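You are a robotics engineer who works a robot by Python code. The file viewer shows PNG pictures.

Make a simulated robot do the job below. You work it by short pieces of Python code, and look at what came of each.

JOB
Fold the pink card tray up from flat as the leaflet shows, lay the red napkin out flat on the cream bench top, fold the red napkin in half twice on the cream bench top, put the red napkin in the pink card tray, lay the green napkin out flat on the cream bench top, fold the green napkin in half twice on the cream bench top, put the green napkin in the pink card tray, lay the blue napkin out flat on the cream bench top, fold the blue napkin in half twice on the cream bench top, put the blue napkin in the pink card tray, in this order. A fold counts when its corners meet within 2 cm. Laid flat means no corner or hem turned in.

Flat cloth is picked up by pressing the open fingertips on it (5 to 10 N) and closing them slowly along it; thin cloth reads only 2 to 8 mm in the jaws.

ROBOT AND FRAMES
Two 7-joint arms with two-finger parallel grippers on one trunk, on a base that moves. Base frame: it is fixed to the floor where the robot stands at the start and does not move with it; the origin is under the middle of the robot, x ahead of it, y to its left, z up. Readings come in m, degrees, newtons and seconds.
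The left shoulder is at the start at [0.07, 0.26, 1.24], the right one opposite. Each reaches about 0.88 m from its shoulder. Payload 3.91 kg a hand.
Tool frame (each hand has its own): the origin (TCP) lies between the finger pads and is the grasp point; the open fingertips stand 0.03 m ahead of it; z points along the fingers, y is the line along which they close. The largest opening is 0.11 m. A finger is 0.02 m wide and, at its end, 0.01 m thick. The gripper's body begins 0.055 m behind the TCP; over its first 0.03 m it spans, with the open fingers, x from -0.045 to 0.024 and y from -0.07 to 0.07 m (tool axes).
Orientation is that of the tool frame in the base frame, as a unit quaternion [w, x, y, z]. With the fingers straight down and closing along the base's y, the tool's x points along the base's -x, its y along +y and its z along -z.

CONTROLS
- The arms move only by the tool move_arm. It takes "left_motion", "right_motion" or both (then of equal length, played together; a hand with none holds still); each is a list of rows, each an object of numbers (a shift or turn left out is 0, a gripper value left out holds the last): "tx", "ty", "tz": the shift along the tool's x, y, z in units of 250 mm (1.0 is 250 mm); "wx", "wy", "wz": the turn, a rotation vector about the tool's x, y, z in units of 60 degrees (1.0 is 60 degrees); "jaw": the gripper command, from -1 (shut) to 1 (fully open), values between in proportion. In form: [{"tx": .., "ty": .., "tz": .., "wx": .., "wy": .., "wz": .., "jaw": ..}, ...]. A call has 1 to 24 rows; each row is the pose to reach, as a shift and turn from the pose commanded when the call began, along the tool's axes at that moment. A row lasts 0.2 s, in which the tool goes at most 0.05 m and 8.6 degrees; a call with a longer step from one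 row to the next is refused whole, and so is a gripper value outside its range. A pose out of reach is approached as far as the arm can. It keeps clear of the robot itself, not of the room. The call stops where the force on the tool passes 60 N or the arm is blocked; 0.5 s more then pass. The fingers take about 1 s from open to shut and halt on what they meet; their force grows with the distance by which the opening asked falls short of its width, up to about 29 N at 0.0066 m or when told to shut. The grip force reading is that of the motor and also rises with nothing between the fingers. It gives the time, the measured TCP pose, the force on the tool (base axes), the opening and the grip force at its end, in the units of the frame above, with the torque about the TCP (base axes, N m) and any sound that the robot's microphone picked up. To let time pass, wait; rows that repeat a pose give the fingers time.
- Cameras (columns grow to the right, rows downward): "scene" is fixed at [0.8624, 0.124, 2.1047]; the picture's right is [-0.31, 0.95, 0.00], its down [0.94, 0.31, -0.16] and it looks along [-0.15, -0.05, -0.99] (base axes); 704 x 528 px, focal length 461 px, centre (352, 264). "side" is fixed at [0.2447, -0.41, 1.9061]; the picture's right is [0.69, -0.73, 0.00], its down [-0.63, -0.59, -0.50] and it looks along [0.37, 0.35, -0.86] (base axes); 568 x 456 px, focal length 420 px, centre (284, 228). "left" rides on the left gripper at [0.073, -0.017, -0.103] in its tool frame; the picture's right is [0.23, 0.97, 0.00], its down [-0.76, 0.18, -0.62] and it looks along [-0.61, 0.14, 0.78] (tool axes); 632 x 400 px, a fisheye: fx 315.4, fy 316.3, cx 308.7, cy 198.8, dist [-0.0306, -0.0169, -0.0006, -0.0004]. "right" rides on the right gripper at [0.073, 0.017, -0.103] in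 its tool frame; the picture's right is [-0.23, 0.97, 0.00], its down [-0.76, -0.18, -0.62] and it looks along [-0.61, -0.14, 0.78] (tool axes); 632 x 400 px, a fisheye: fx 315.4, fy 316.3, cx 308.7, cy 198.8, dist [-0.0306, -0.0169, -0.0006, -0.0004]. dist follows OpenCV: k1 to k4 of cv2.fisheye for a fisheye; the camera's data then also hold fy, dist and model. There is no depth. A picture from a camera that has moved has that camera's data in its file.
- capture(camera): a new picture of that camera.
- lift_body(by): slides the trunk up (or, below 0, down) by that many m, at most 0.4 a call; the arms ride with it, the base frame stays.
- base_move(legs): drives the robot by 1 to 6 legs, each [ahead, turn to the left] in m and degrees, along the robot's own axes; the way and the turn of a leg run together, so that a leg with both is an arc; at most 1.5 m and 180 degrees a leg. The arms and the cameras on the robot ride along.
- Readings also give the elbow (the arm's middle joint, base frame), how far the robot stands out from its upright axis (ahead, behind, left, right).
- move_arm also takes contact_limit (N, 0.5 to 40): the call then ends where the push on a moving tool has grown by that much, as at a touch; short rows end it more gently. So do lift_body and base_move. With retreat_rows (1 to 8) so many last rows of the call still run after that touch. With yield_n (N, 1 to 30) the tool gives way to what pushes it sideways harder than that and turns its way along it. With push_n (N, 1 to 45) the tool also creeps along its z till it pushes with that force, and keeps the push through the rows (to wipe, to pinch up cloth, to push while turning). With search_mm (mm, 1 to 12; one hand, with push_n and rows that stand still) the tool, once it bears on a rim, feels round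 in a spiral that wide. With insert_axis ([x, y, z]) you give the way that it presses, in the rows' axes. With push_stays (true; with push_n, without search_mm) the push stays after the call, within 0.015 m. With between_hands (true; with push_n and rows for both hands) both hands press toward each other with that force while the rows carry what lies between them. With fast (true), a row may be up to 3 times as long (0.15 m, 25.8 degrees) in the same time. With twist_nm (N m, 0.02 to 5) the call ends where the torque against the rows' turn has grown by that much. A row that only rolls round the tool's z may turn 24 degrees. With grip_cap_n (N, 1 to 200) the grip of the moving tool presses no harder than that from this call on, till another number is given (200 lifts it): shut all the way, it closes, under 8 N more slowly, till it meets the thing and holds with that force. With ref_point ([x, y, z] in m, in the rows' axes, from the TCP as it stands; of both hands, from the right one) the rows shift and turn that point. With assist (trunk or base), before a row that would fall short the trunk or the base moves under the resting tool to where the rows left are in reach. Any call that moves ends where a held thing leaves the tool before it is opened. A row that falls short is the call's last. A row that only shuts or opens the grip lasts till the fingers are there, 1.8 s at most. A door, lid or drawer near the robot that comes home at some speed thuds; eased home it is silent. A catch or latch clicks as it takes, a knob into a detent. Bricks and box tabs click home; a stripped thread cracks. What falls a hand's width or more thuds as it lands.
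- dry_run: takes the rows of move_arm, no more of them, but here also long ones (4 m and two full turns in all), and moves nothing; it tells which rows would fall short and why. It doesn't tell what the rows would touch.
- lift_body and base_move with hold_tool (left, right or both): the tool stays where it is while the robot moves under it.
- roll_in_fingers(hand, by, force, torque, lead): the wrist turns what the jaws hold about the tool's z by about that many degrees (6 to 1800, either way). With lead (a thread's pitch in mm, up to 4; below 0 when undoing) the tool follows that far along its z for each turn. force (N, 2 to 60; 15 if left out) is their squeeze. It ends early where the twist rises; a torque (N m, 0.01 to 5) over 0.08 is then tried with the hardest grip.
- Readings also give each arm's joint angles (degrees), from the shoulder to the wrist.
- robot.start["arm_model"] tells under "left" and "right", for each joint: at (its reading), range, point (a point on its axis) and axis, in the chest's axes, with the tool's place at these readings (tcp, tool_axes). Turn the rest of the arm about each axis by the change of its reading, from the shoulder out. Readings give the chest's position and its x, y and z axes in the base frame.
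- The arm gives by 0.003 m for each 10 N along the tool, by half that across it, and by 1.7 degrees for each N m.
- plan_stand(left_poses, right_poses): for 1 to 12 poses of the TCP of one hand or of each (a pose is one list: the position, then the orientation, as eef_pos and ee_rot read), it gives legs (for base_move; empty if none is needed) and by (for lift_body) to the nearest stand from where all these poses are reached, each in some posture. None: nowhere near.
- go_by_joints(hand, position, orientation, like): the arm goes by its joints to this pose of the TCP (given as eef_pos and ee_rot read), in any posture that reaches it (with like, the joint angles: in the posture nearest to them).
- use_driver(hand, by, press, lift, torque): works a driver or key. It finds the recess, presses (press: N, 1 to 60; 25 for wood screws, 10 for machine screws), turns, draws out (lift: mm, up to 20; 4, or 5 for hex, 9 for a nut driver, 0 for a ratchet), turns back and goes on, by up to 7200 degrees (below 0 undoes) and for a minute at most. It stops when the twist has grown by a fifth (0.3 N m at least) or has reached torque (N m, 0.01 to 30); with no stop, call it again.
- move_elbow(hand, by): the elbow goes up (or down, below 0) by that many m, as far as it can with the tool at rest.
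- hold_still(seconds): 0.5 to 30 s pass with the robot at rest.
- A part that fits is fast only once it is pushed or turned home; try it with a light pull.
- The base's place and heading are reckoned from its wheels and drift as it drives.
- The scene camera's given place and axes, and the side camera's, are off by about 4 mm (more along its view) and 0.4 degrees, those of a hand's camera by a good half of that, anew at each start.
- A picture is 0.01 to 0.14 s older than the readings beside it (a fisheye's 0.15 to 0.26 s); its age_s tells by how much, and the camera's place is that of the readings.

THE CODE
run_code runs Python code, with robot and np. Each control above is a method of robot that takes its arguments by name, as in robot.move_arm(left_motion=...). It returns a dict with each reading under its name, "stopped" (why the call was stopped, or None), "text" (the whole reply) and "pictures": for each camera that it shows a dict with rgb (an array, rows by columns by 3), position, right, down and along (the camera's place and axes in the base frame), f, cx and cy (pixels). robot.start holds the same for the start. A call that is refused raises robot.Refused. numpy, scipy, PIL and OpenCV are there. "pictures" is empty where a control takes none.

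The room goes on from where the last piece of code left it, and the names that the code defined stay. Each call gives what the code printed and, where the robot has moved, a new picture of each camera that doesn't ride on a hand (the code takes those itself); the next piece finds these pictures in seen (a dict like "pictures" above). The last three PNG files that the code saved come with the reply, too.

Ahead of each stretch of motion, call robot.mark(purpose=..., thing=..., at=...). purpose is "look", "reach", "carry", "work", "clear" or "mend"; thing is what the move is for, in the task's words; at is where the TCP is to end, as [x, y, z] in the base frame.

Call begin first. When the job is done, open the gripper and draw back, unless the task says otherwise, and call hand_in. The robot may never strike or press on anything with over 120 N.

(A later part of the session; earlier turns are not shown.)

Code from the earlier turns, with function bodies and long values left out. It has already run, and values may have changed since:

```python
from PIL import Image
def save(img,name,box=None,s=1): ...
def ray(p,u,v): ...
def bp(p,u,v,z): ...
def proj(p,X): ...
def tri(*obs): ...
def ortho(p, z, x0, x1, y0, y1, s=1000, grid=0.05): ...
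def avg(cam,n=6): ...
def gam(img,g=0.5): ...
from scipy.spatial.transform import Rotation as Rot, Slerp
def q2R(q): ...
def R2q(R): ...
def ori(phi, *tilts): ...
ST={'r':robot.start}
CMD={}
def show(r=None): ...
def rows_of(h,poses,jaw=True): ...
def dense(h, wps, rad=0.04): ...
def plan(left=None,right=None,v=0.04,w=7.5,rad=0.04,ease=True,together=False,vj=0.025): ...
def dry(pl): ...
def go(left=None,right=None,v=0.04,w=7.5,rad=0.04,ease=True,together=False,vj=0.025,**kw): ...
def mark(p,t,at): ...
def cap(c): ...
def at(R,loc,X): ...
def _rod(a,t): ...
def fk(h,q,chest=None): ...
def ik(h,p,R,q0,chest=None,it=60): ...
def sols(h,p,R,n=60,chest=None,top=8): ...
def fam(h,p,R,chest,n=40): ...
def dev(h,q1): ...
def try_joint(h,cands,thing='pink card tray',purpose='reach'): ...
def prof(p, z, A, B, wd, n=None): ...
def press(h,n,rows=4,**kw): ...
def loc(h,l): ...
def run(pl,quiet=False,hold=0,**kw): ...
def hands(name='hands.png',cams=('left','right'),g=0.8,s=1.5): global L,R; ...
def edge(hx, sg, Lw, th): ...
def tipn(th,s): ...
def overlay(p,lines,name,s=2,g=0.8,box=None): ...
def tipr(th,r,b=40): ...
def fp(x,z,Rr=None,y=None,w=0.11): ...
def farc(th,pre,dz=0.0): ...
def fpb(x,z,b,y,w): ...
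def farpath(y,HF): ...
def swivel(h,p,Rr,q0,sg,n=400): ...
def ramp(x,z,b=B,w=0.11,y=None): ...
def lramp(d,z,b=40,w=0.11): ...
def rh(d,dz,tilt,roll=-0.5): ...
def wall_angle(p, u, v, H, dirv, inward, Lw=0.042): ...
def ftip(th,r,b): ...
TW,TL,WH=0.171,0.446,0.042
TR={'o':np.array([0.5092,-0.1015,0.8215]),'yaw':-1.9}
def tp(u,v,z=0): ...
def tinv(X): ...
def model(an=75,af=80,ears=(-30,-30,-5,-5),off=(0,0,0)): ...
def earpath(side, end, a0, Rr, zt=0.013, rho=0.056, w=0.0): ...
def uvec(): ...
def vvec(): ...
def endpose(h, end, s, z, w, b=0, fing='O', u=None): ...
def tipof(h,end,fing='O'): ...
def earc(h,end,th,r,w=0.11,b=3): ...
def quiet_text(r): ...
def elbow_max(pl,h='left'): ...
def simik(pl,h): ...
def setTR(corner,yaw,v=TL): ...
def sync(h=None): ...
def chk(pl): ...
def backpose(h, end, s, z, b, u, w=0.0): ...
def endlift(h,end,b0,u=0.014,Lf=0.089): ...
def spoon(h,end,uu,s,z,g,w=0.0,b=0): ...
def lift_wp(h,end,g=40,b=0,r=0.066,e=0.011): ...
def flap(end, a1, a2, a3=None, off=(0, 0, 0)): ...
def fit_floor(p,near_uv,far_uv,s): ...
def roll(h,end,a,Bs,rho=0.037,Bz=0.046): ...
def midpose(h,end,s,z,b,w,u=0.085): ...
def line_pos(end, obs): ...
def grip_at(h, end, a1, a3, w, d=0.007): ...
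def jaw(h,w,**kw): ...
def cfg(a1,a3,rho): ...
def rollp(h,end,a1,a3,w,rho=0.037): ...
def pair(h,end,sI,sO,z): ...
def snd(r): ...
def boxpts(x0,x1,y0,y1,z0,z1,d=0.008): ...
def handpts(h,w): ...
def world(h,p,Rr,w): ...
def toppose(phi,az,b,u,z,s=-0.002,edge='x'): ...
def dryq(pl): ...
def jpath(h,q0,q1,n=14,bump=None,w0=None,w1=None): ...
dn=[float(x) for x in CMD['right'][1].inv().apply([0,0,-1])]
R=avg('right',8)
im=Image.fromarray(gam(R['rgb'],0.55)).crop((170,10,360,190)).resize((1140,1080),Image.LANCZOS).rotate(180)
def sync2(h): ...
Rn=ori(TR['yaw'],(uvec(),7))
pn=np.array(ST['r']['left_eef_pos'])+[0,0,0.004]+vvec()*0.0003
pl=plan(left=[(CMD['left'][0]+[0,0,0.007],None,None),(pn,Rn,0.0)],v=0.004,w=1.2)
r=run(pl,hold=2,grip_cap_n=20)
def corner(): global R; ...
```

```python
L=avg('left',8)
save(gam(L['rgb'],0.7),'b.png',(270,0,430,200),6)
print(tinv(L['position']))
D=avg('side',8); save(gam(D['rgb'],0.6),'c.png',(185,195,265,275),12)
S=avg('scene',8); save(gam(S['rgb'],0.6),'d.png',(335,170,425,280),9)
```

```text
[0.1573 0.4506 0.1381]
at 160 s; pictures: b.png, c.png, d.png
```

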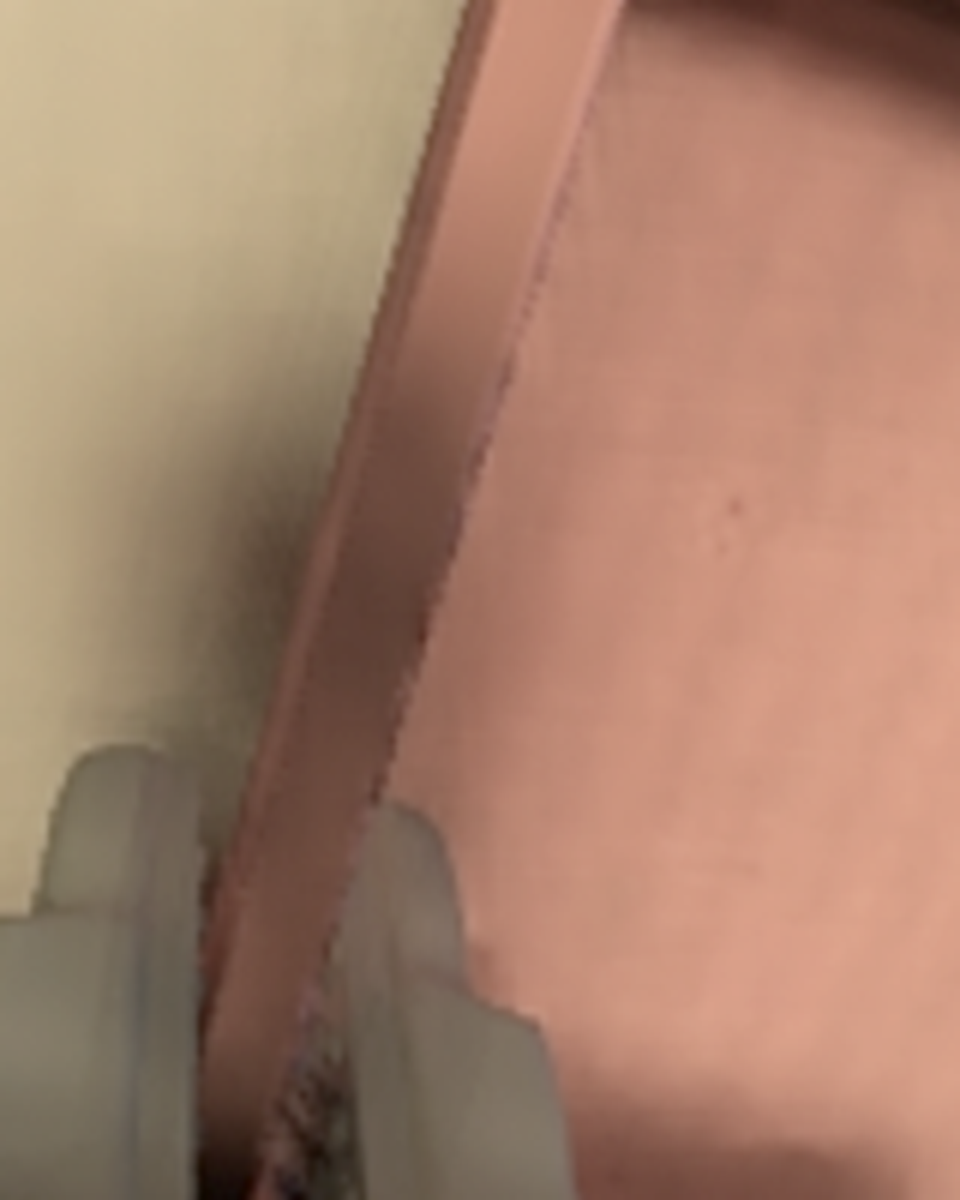

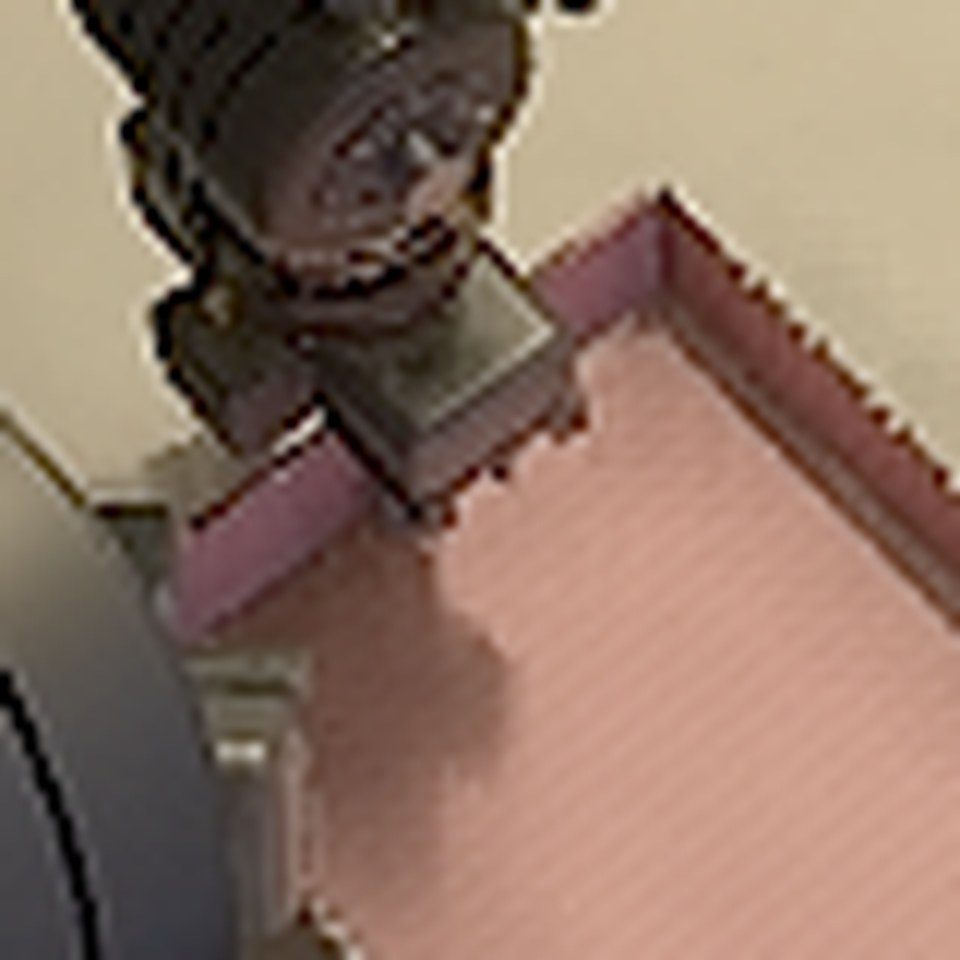

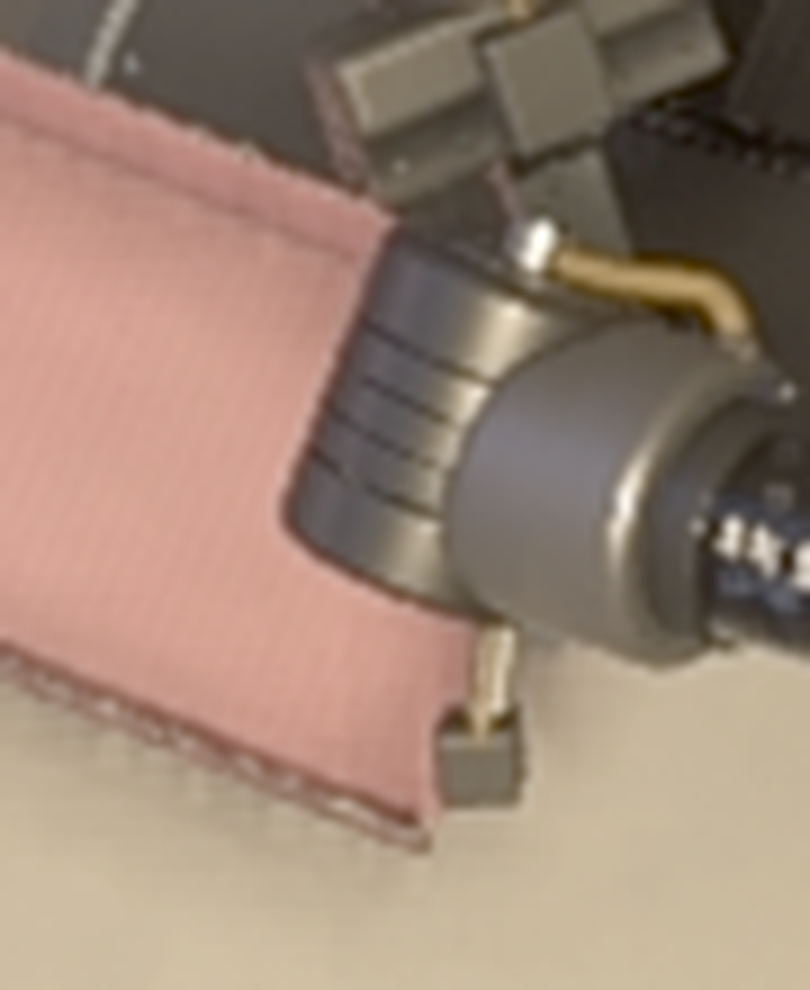

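```python
mark('work','pink card tray',CMD['left'][0]+[0,0,-0.004])
r=run(plan(left=[(CMD['left'][0]+[0,0,-0.0075],None,None)],v=0.003),hold=1); print(snd(r),ST['r']['left_wrist_torque'],tipof('left',1,'O'),tipof('left',1,'I'))
if not snd(r):
    r=press('right',33,rows=6,insert_axis=dn); sync2('right'); print(snd(r)); show()
corner()
```

```text
t 161.3 stopped None {}
left [0.5494 0.1415 0.8513] z [-0.003  0.102 -0.995] phi -5.2 F [1.3, 2.6, 12.5] w 0.0086 g 18.4 
    q [61.9, -5.5, -121.7, 85.8, -65.8, -25.1, 0.5] el [0.6199, 0.3126, 1.2307]
right [0.4644 0.1338 0.8892] z [ 0.628  0.573 -0.526] phi -138.6 F [0.0, -3.6, 20.4] w 0.0 g 22.4 
    q [-26.0, 11.6, -46.8, 106.1, 9.5, -20.7, -10.6] el [0.1421, -0.1924, 1.0774]
[] [-0.71, 0.46, 0.02] [0.0861 0.0046 0.0004] [ 0.0861 -0.004  -0.0005]
  >> stops so far: 2, the hardest at 84 N
[]
t 162.7 stopped None {}
left [0.5492 0.1415 0.8512] z [ 0.001  0.102 -0.995] phi -5.3 F [1.8, 1.7, 12.9] w 0.0087 g 18.9 
    q [61.9, -5.5, -121.8, 85.8, -65.8, -25.4, 0.6] el [0.6199, 0.3126, 1.2307]
right [0.465  0.133  0.8881] z [ 0.632  0.579 -0.515] phi -138.7 F [0.3, -4.4, 30.6] w 0.0 g 22.2 
    q [-26.0, 11.7, -46.8, 105.6, 9.3, -19.3, -10.3] el [0.1406, -0.1936, 1.0734]
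at 163 s; pictures: scene, side, a.png
```

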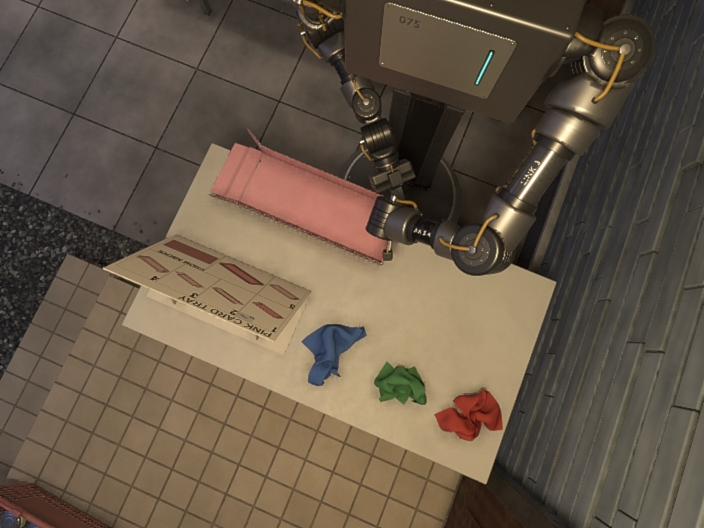

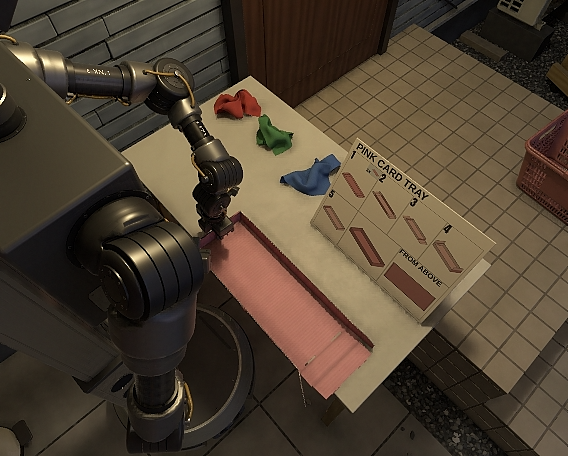

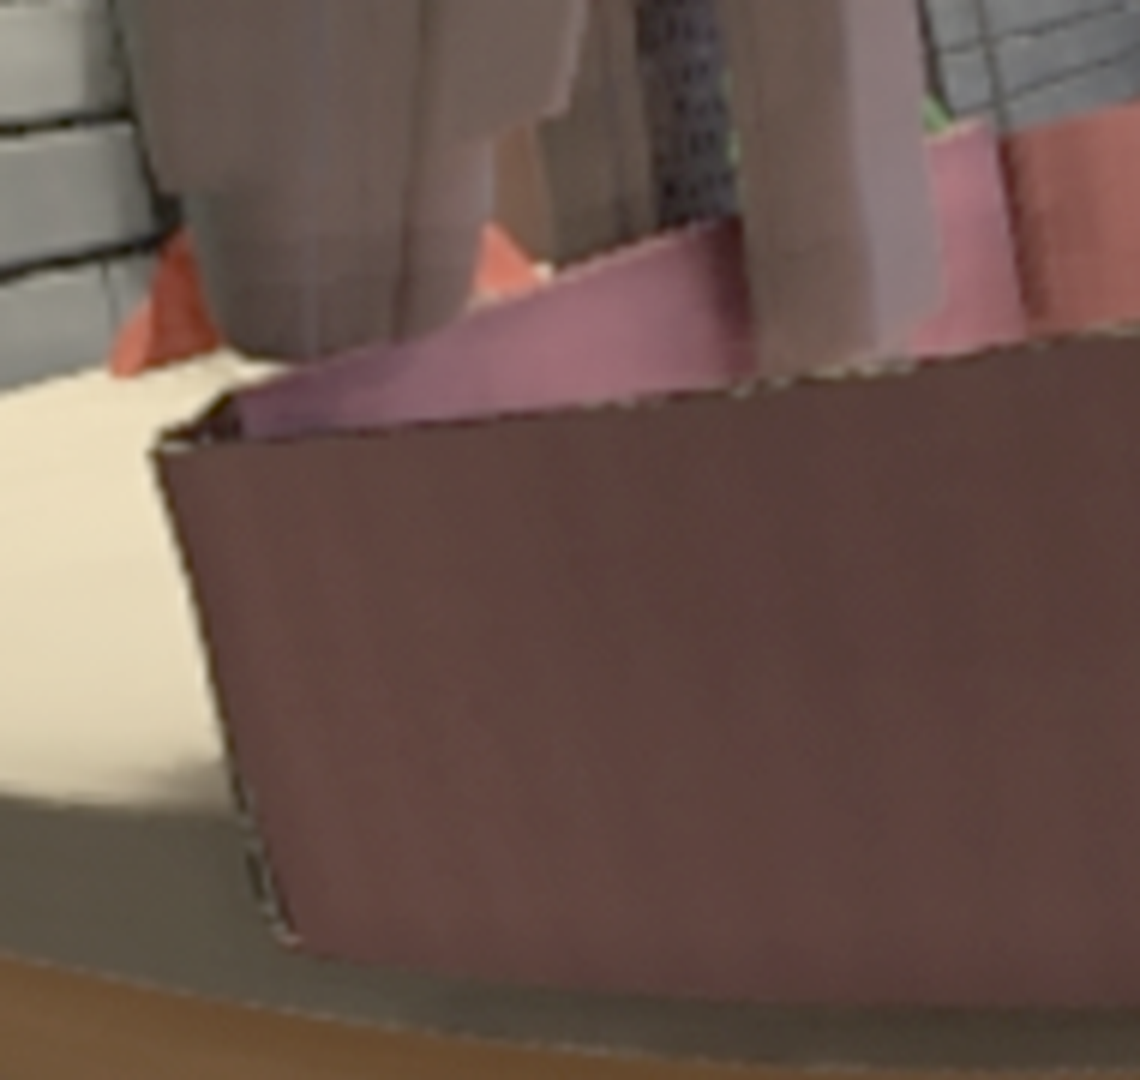

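```python
mark('work','pink card tray',ST['r']['left_eef_pos'])
r=robot.move_arm(left_motion=[{'jaw':-1.0}]*3,grip_cap_n=5);ST['r']=r;print(snd(r),quiet_text(r));show();print(ST['r']['left_wrist_torque'],tipof('left',1,'O'),tipof('left',1,'I'))
corner()
L=avg('left',8)
save(gam(L['rgb'],0.7),'b.png',(270,0,430,200),6)
```

```text
[] []
t 163.4 stopped None {}
left [0.5492 0.1416 0.8511] z [ 0.003  0.112 -0.994] phi -5.3 F [-0.4, 1.3, 13.2] w 0.0093 g 6.1 
    q [61.8, -5.9, -121.9, 85.5, -66.3, -25.3, 1.0] el [0.6175, 0.3095, 1.2285]
right [0.4651 0.133  0.888 ] z [ 0.634  0.576 -0.516] phi -139.1 F [0.2, -4.0, 29.7] w 0.0 g 22.4 
    q [-26.0, 11.7, -46.8, 105.6, 9.3, -19.4, -10.4] el [0.1406, -0.1936, 1.0734]
[-0.38, 0.16, 0.0] [0.0861 0.0053 0.0003] [ 0.0861 -0.0039 -0.0007]
at 164 s; pictures: scene, side, a.png, b.png
```

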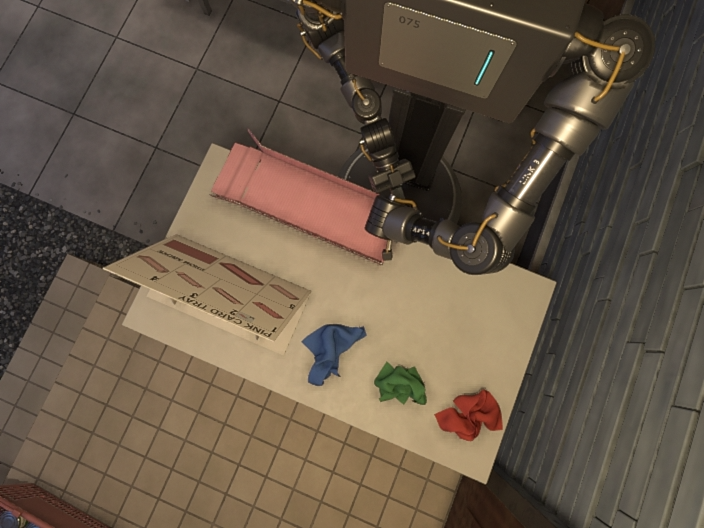

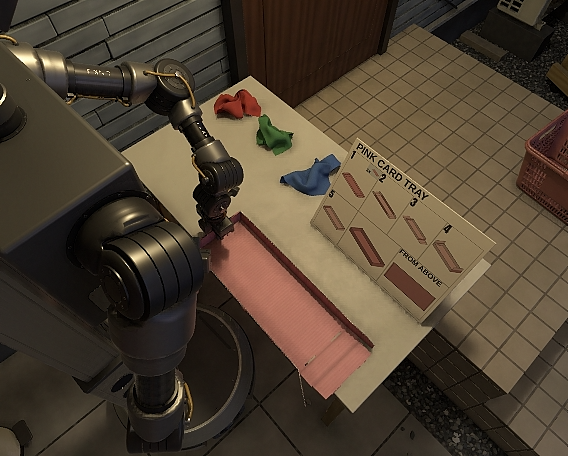

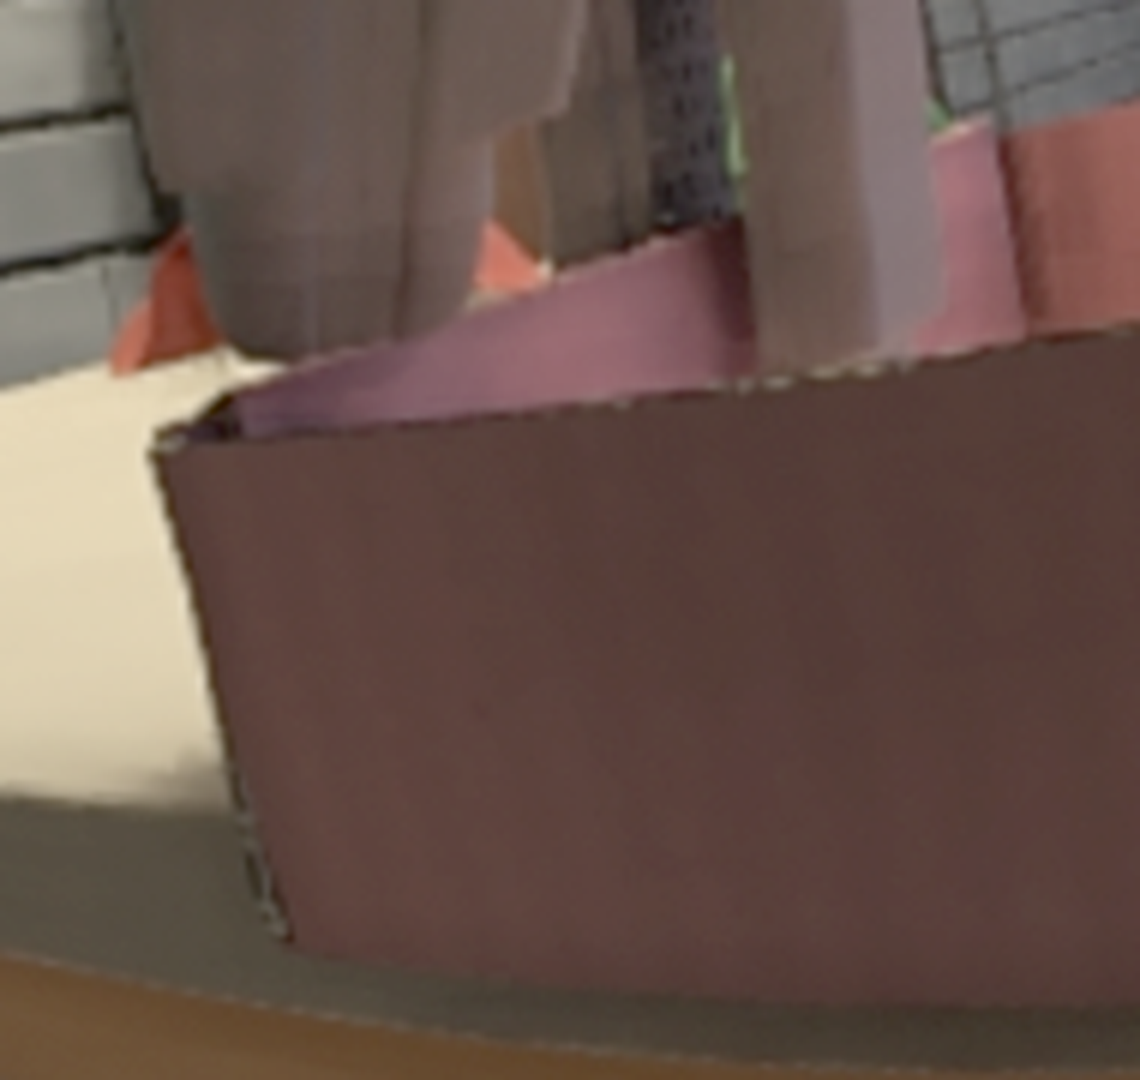

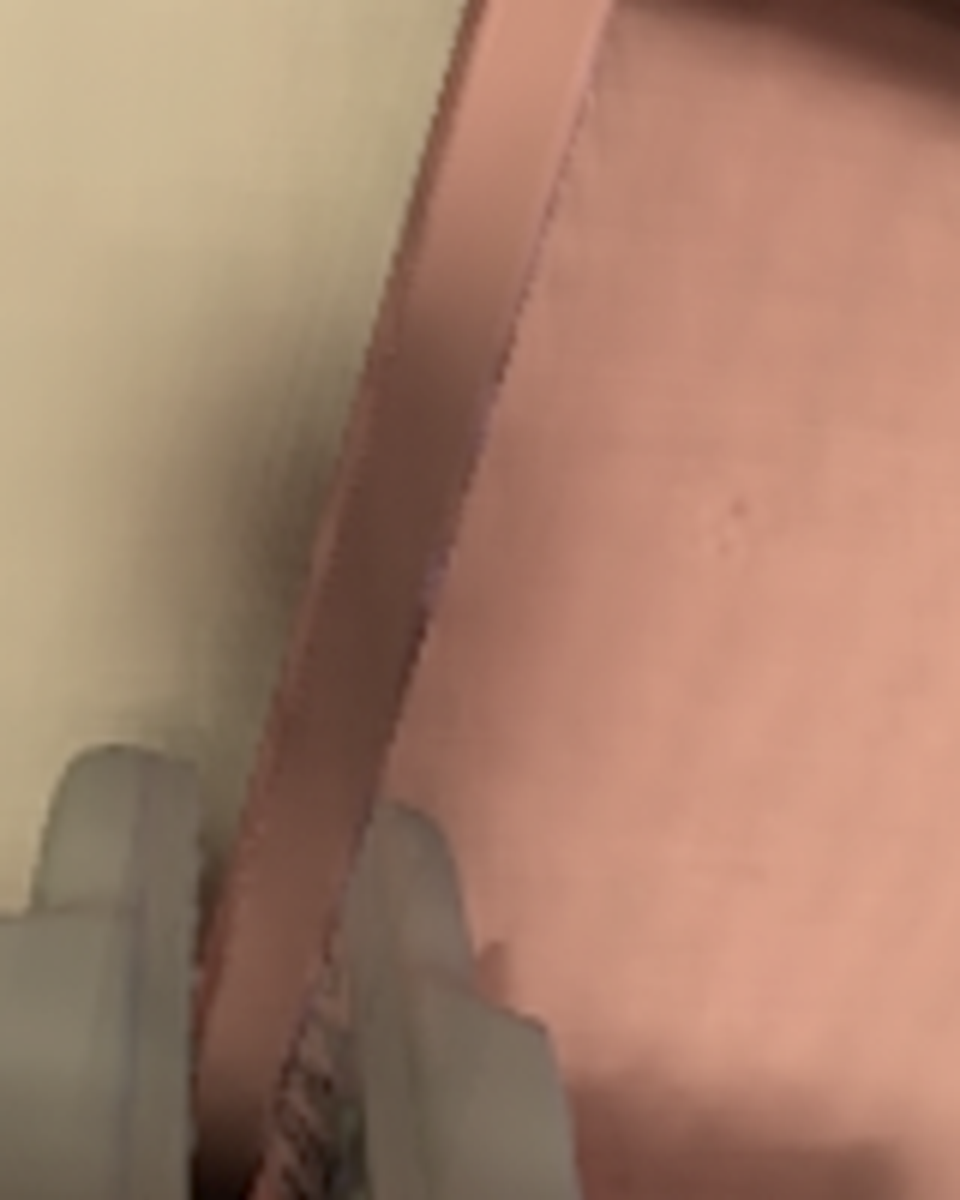

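```python
pr=np.array(ST['r']['right_eef_pos']);Rr_=q2R(ST['r']['right_ee_rot'])
pl_=np.array(ST['r']['left_eef_pos'])
mark('work','pink card tray',pl_+[0,0.002,0.002])
pl=plan(left=[(CMD['left'][0]+[0,0,0.002],None,0.0),(pl_+[0,0,0.0025],None,0.0),(pl_+[0,0,0.0025]+0.002*vvec(),None,0.0)],
        right=[(pr+[0,0,-0.0003],Rr_,0.0),(pr+[0,0,0.0003],Rr_,0.0),(pr+[0,0,0.0003]+0.002*vvec(),Rr_,0.0)],v=0.003,w=1.0,together=True,rad=0)
r=run(pl,hold=2,grip_cap_n=18);print(snd(r),ST['r']['left_wrist_torque'],tipof('left',1,'O'),tipof('left',1,'I'))
corner()
L0=L;L=avg('left',8)
save(gam(L['rgb'],0.7),'b.png',(270,0,430,200),6)
```

```text
t 165.2 stopped None {}
left [0.549  0.1416 0.8516] z [ 0.009  0.102 -0.995] phi -5.3 F [-3.3, -1.3, -0.2] w 0.0085 g 15.5 
    q [61.8, -5.7, -121.9, 86.3, -66.1, -26.1, 1.4] el [0.6162, 0.3108, 1.2312]
right [0.4633 0.1335 0.8891] z [ 0.634  0.575 -0.517] phi -138.8 F [1.5, -0.9, 16.5] w 0.0 g 22.8 
    q [-26.4, 11.7, -46.9, 105.8, 9.7, -19.3, -10.8] el [0.1394, -0.1931, 1.0742]
[] [-0.77, -0.16, 0.01] [0.0861 0.0046 0.0007] [ 0.0861 -0.0039 -0.0002]
at 165 s; pictures: scene, side, a.png, b.png
```

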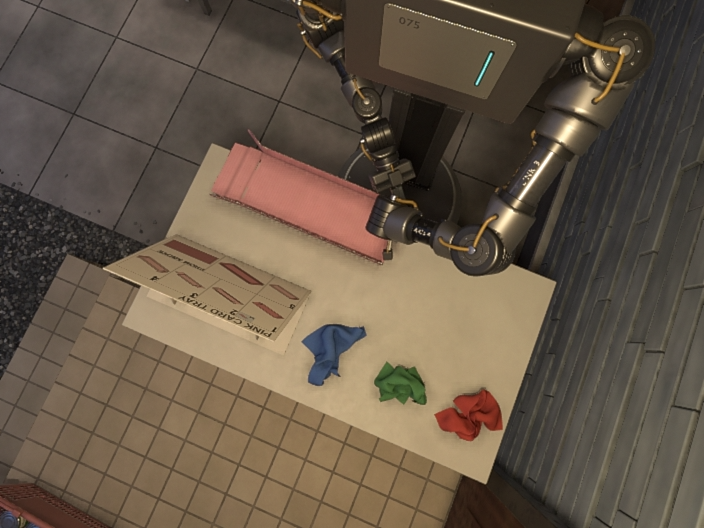

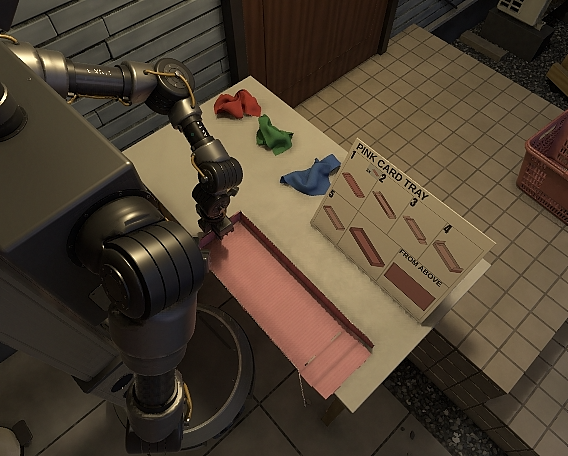

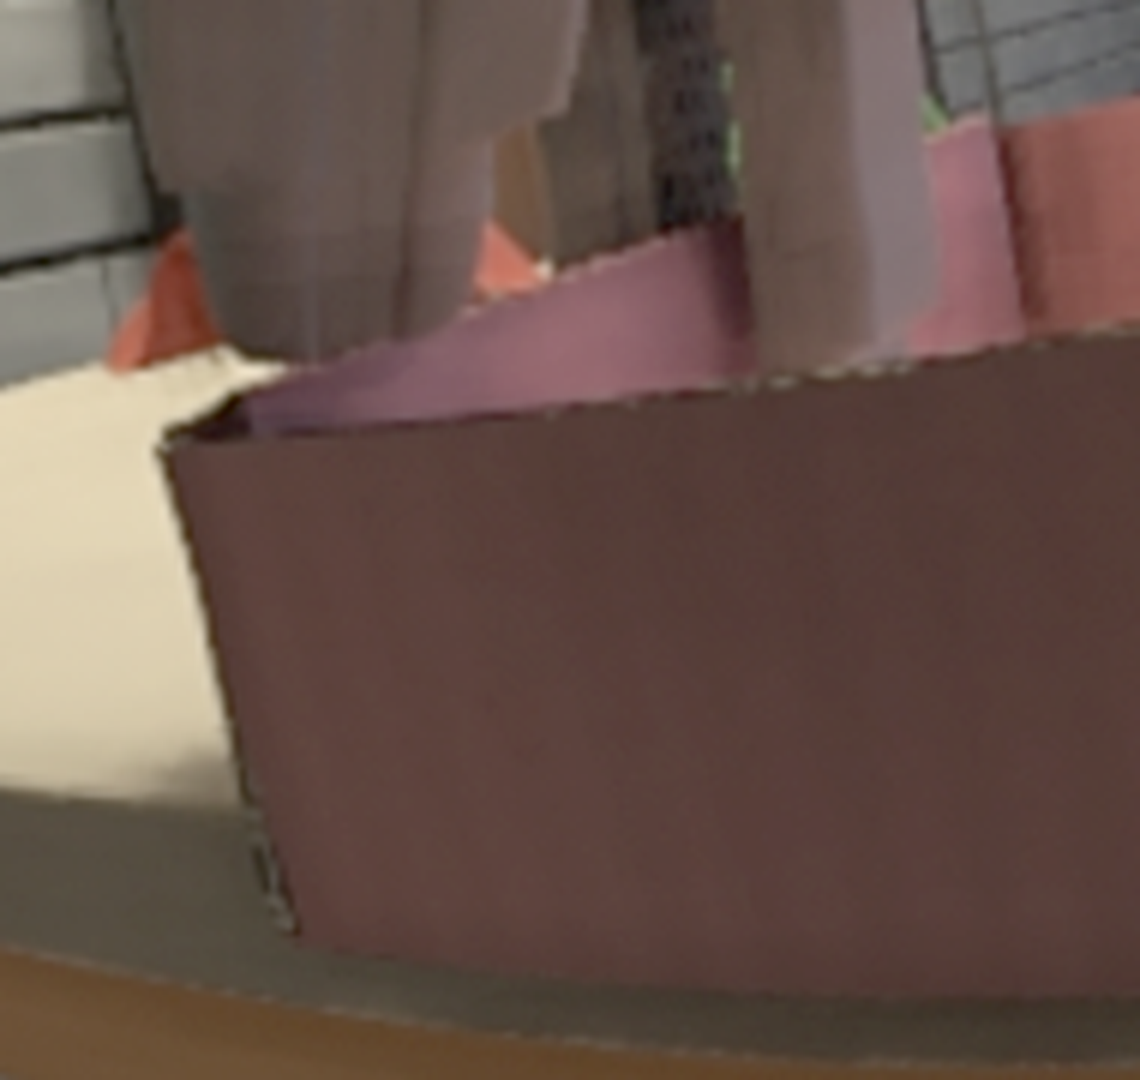

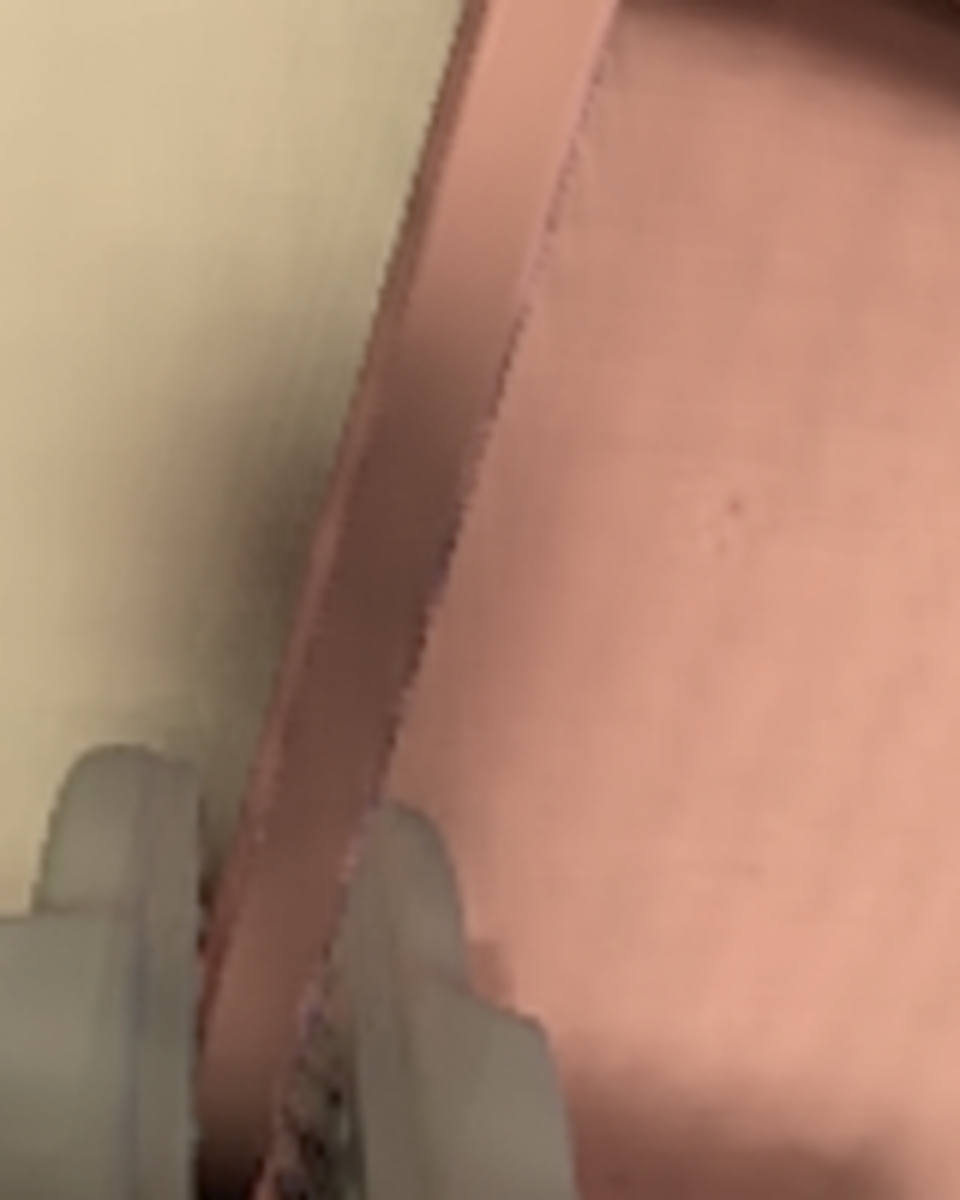

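```python
mark('work','pink card tray',CMD['left'][0])
pL,RL,_=CMD['left']; CMD['left'][2]=0.0085
pl=plan(left=[(pL+[0,0,0.0005],None,0.0085),(pL+[0,0,0.0005]-0.0022*vvec(),None,0.0132)],right=[(CMD['right'][0]+[0,0,0.0045],None,0.0),(CMD['right'][0]+[0,0,0.005],None,0.0)],v=0.003,vj=0.003,together=True,rad=0)
r=run(pl,hold=2,grip_cap_n=200);print(snd(r),ST['r']['left_wrist_torque'],tipof('left',1,'O'),tipof('left',1,'I'))
corner()
L0=L;L=avg('left',8)
save(gam(L['rgb'],0.7),'b.png',(270,0,430,200),6)
```

```text
t 167.9 stopped None {}
left [0.5498 0.1422 0.8533] z [ 0.004  0.124 -0.992] phi -5.3 F [0.6, 0.5, 2.0] w 0.0129 g 0.0 
    q [61.9, -6.6, -121.7, 85.0, -67.3, -24.9, 1.4] el [0.6188, 0.3065, 1.2312]
right [0.4633 0.1336 0.8893] z [ 0.628  0.569 -0.531] phi -138.6 F [-0.2, 0.5, 5.0] w 0.0 g 22.5 
    q [-26.4, 11.5, -46.9, 106.3, 9.9, -20.7, -11.2] el [0.1384, -0.1911, 1.0749]
[] [0.0, 0.0, -0.02] [0.0866 0.0081 0.0028] [ 0.0866 -0.0047  0.0012]
at 168 s; pictures: scene, side, a.png, b.png
```

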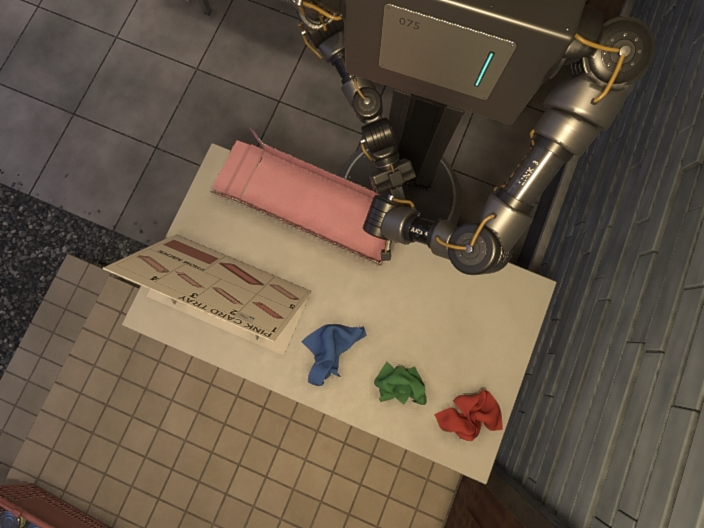

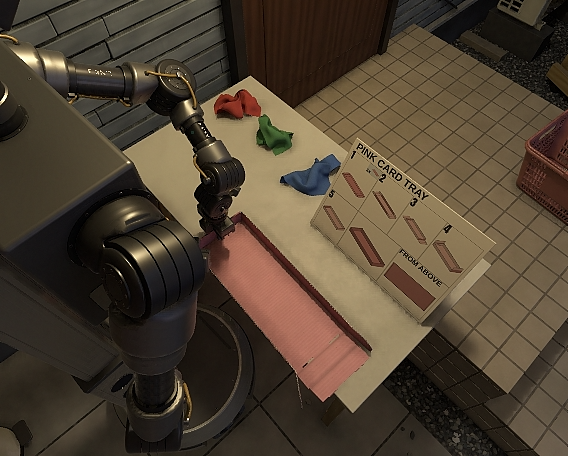

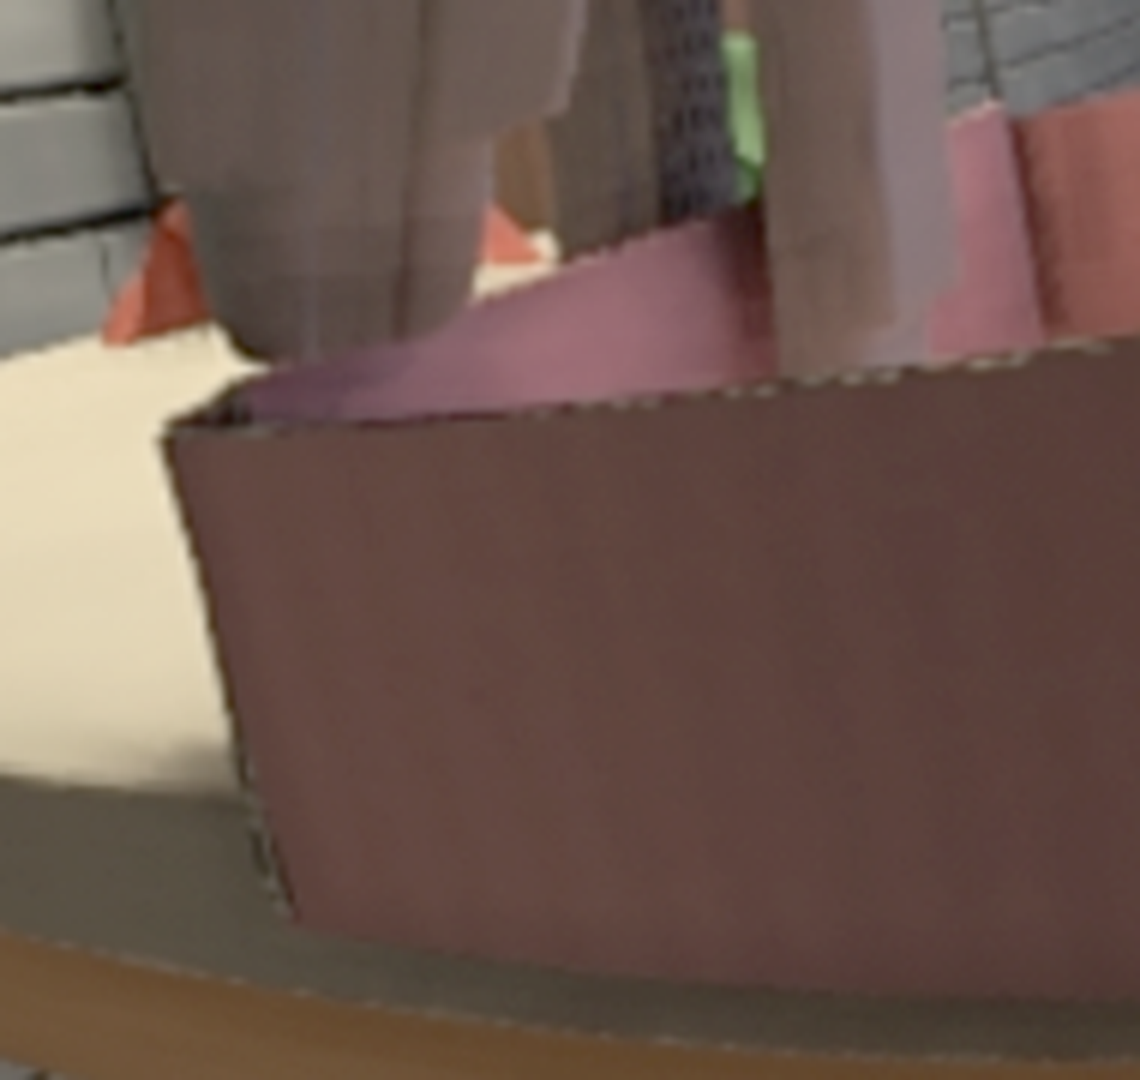

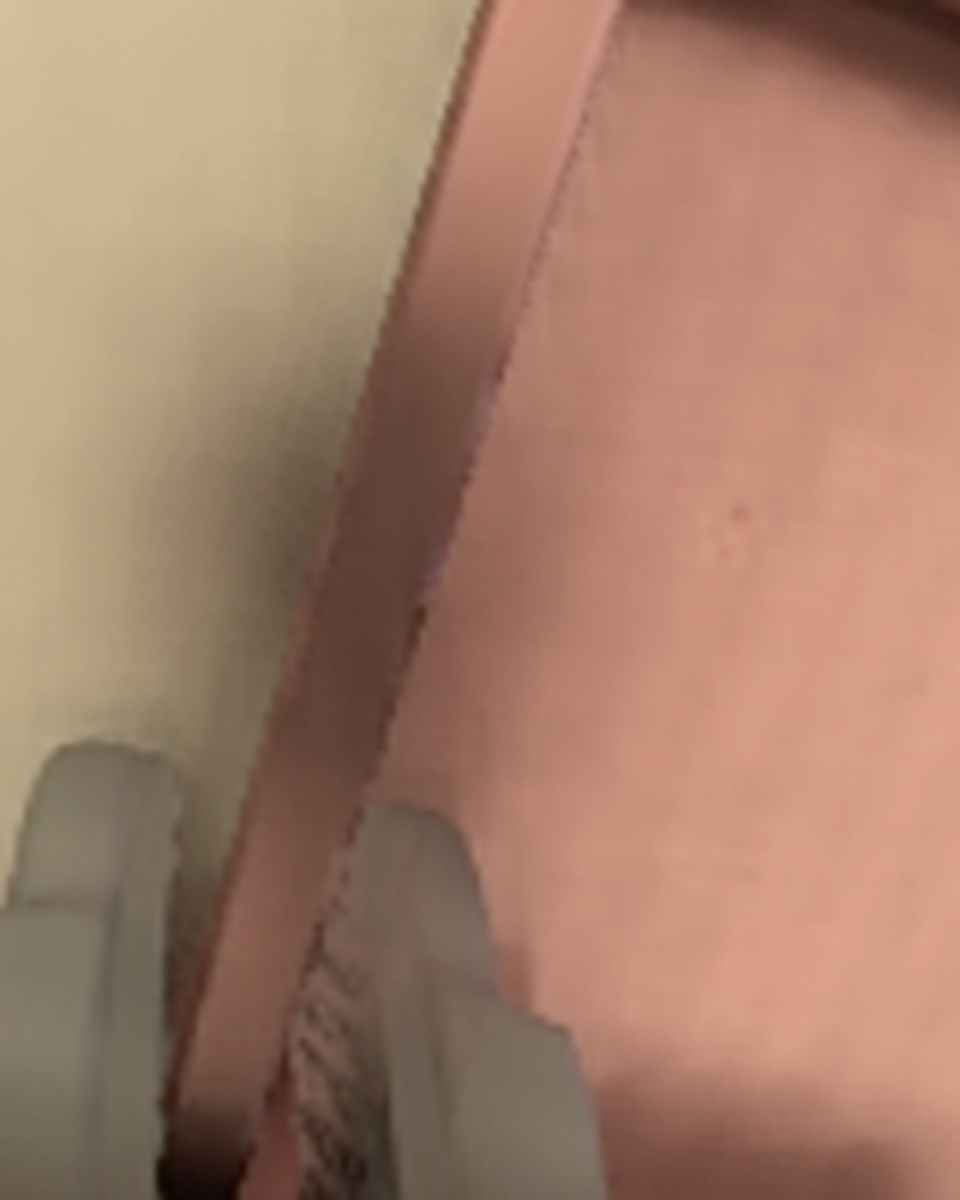

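```python
mark('work','pink card tray',CMD['right'][0]+[0,0,0.005])
r=run(plan(right=[(CMD['right'][0]+[0,0,0.006],None,0.0)],v=0.004),hold=2);print(snd(r),ST['r']['left_wrist_torque'],r['text'])
corner()
L0=L;L=avg('left',8)
save(gam(L['rgb'],0.7),'b.png',(270,0,430,200),6)
```

```text
t 169.8 stopped None {}
left [0.5498 0.1421 0.8533] z [ 0.002  0.126 -0.992] phi -5.5 F [-0.4, -0.5, 2.3] w 0.0128 g 0.9 
    q [61.9, -6.8, -121.7, 84.8, -67.6, -24.8, 1.6] el [0.618, 0.3028, 1.231]
right [0.4626 0.1335 0.8923] z [ 0.625  0.569 -0.535] phi -138.5 F [-1.0, 0.6, -0.3] w 0.0 g 21.9 
    q [-26.6, 11.4, -47.0, 107.1, 10.2, -21.8, -11.6] el [0.1372, -0.1933, 1.0756]
[] [-0.03, 0.02, -0.02] time: 169.8
left_eef_pos: [0.5498, 0.1421, 0.8533]
left_ee_rot: [-0.063, 0.997, -0.048, -0.002]
left_contact_force: [-0.4, -0.5, 2.3]
left_mean force: [-0.23, -0.5, 2.52]
left_wrist_torque: [-0.03, 0.02, -0.02]
left_width: 0.0128
left_finger_force: 0.9
left_joint angles: [61.9, -6.8, -121.7, 84.8, -67.6, -24.8, 1.6]
left_elbow: [0.618, 0.3028, 1.231]
right_eef_pos: [0.4626, 0.1335, 0.8923]
right_ee_rot: [0.449, -0.313, 0.818, 0.176]
right_contact_force: [-1.0, 0.6, -0.3]
right_mean force: [0.2, 0.06, 0.04]
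right_wrist_torque: [-0.01, 0.0, -0.03]
right_width: 0.0
right_finger_force: 21.9
right_joint angles: [-26.6, 11.4, -47.0, 107.1, 10.2, -21.8, -11.6]
right_elbow: [0.1372, -0.1933, 1.0756]
right joints allow a turn about the tool's z of: [160.0, -180.0]
trunk travel left (down, up): [-0.931, 0.009]
robot x, y, heading: [0.2231, 0.1198, -1.0]
stands out: [0.466, 0.284, 0.323, 0.384]
chest position: [0.2222, 0.1209, 1.4211]
chest axes: [[0.9999, -0.0169, 0.0001], [0.0169, 0.9999, 0.0001], [-0.0001, -0.0001, 1.0]]
stops so far: 2, the hardest at 84 N
at 170 s; pictures: scene, side, a.png, b.png
```

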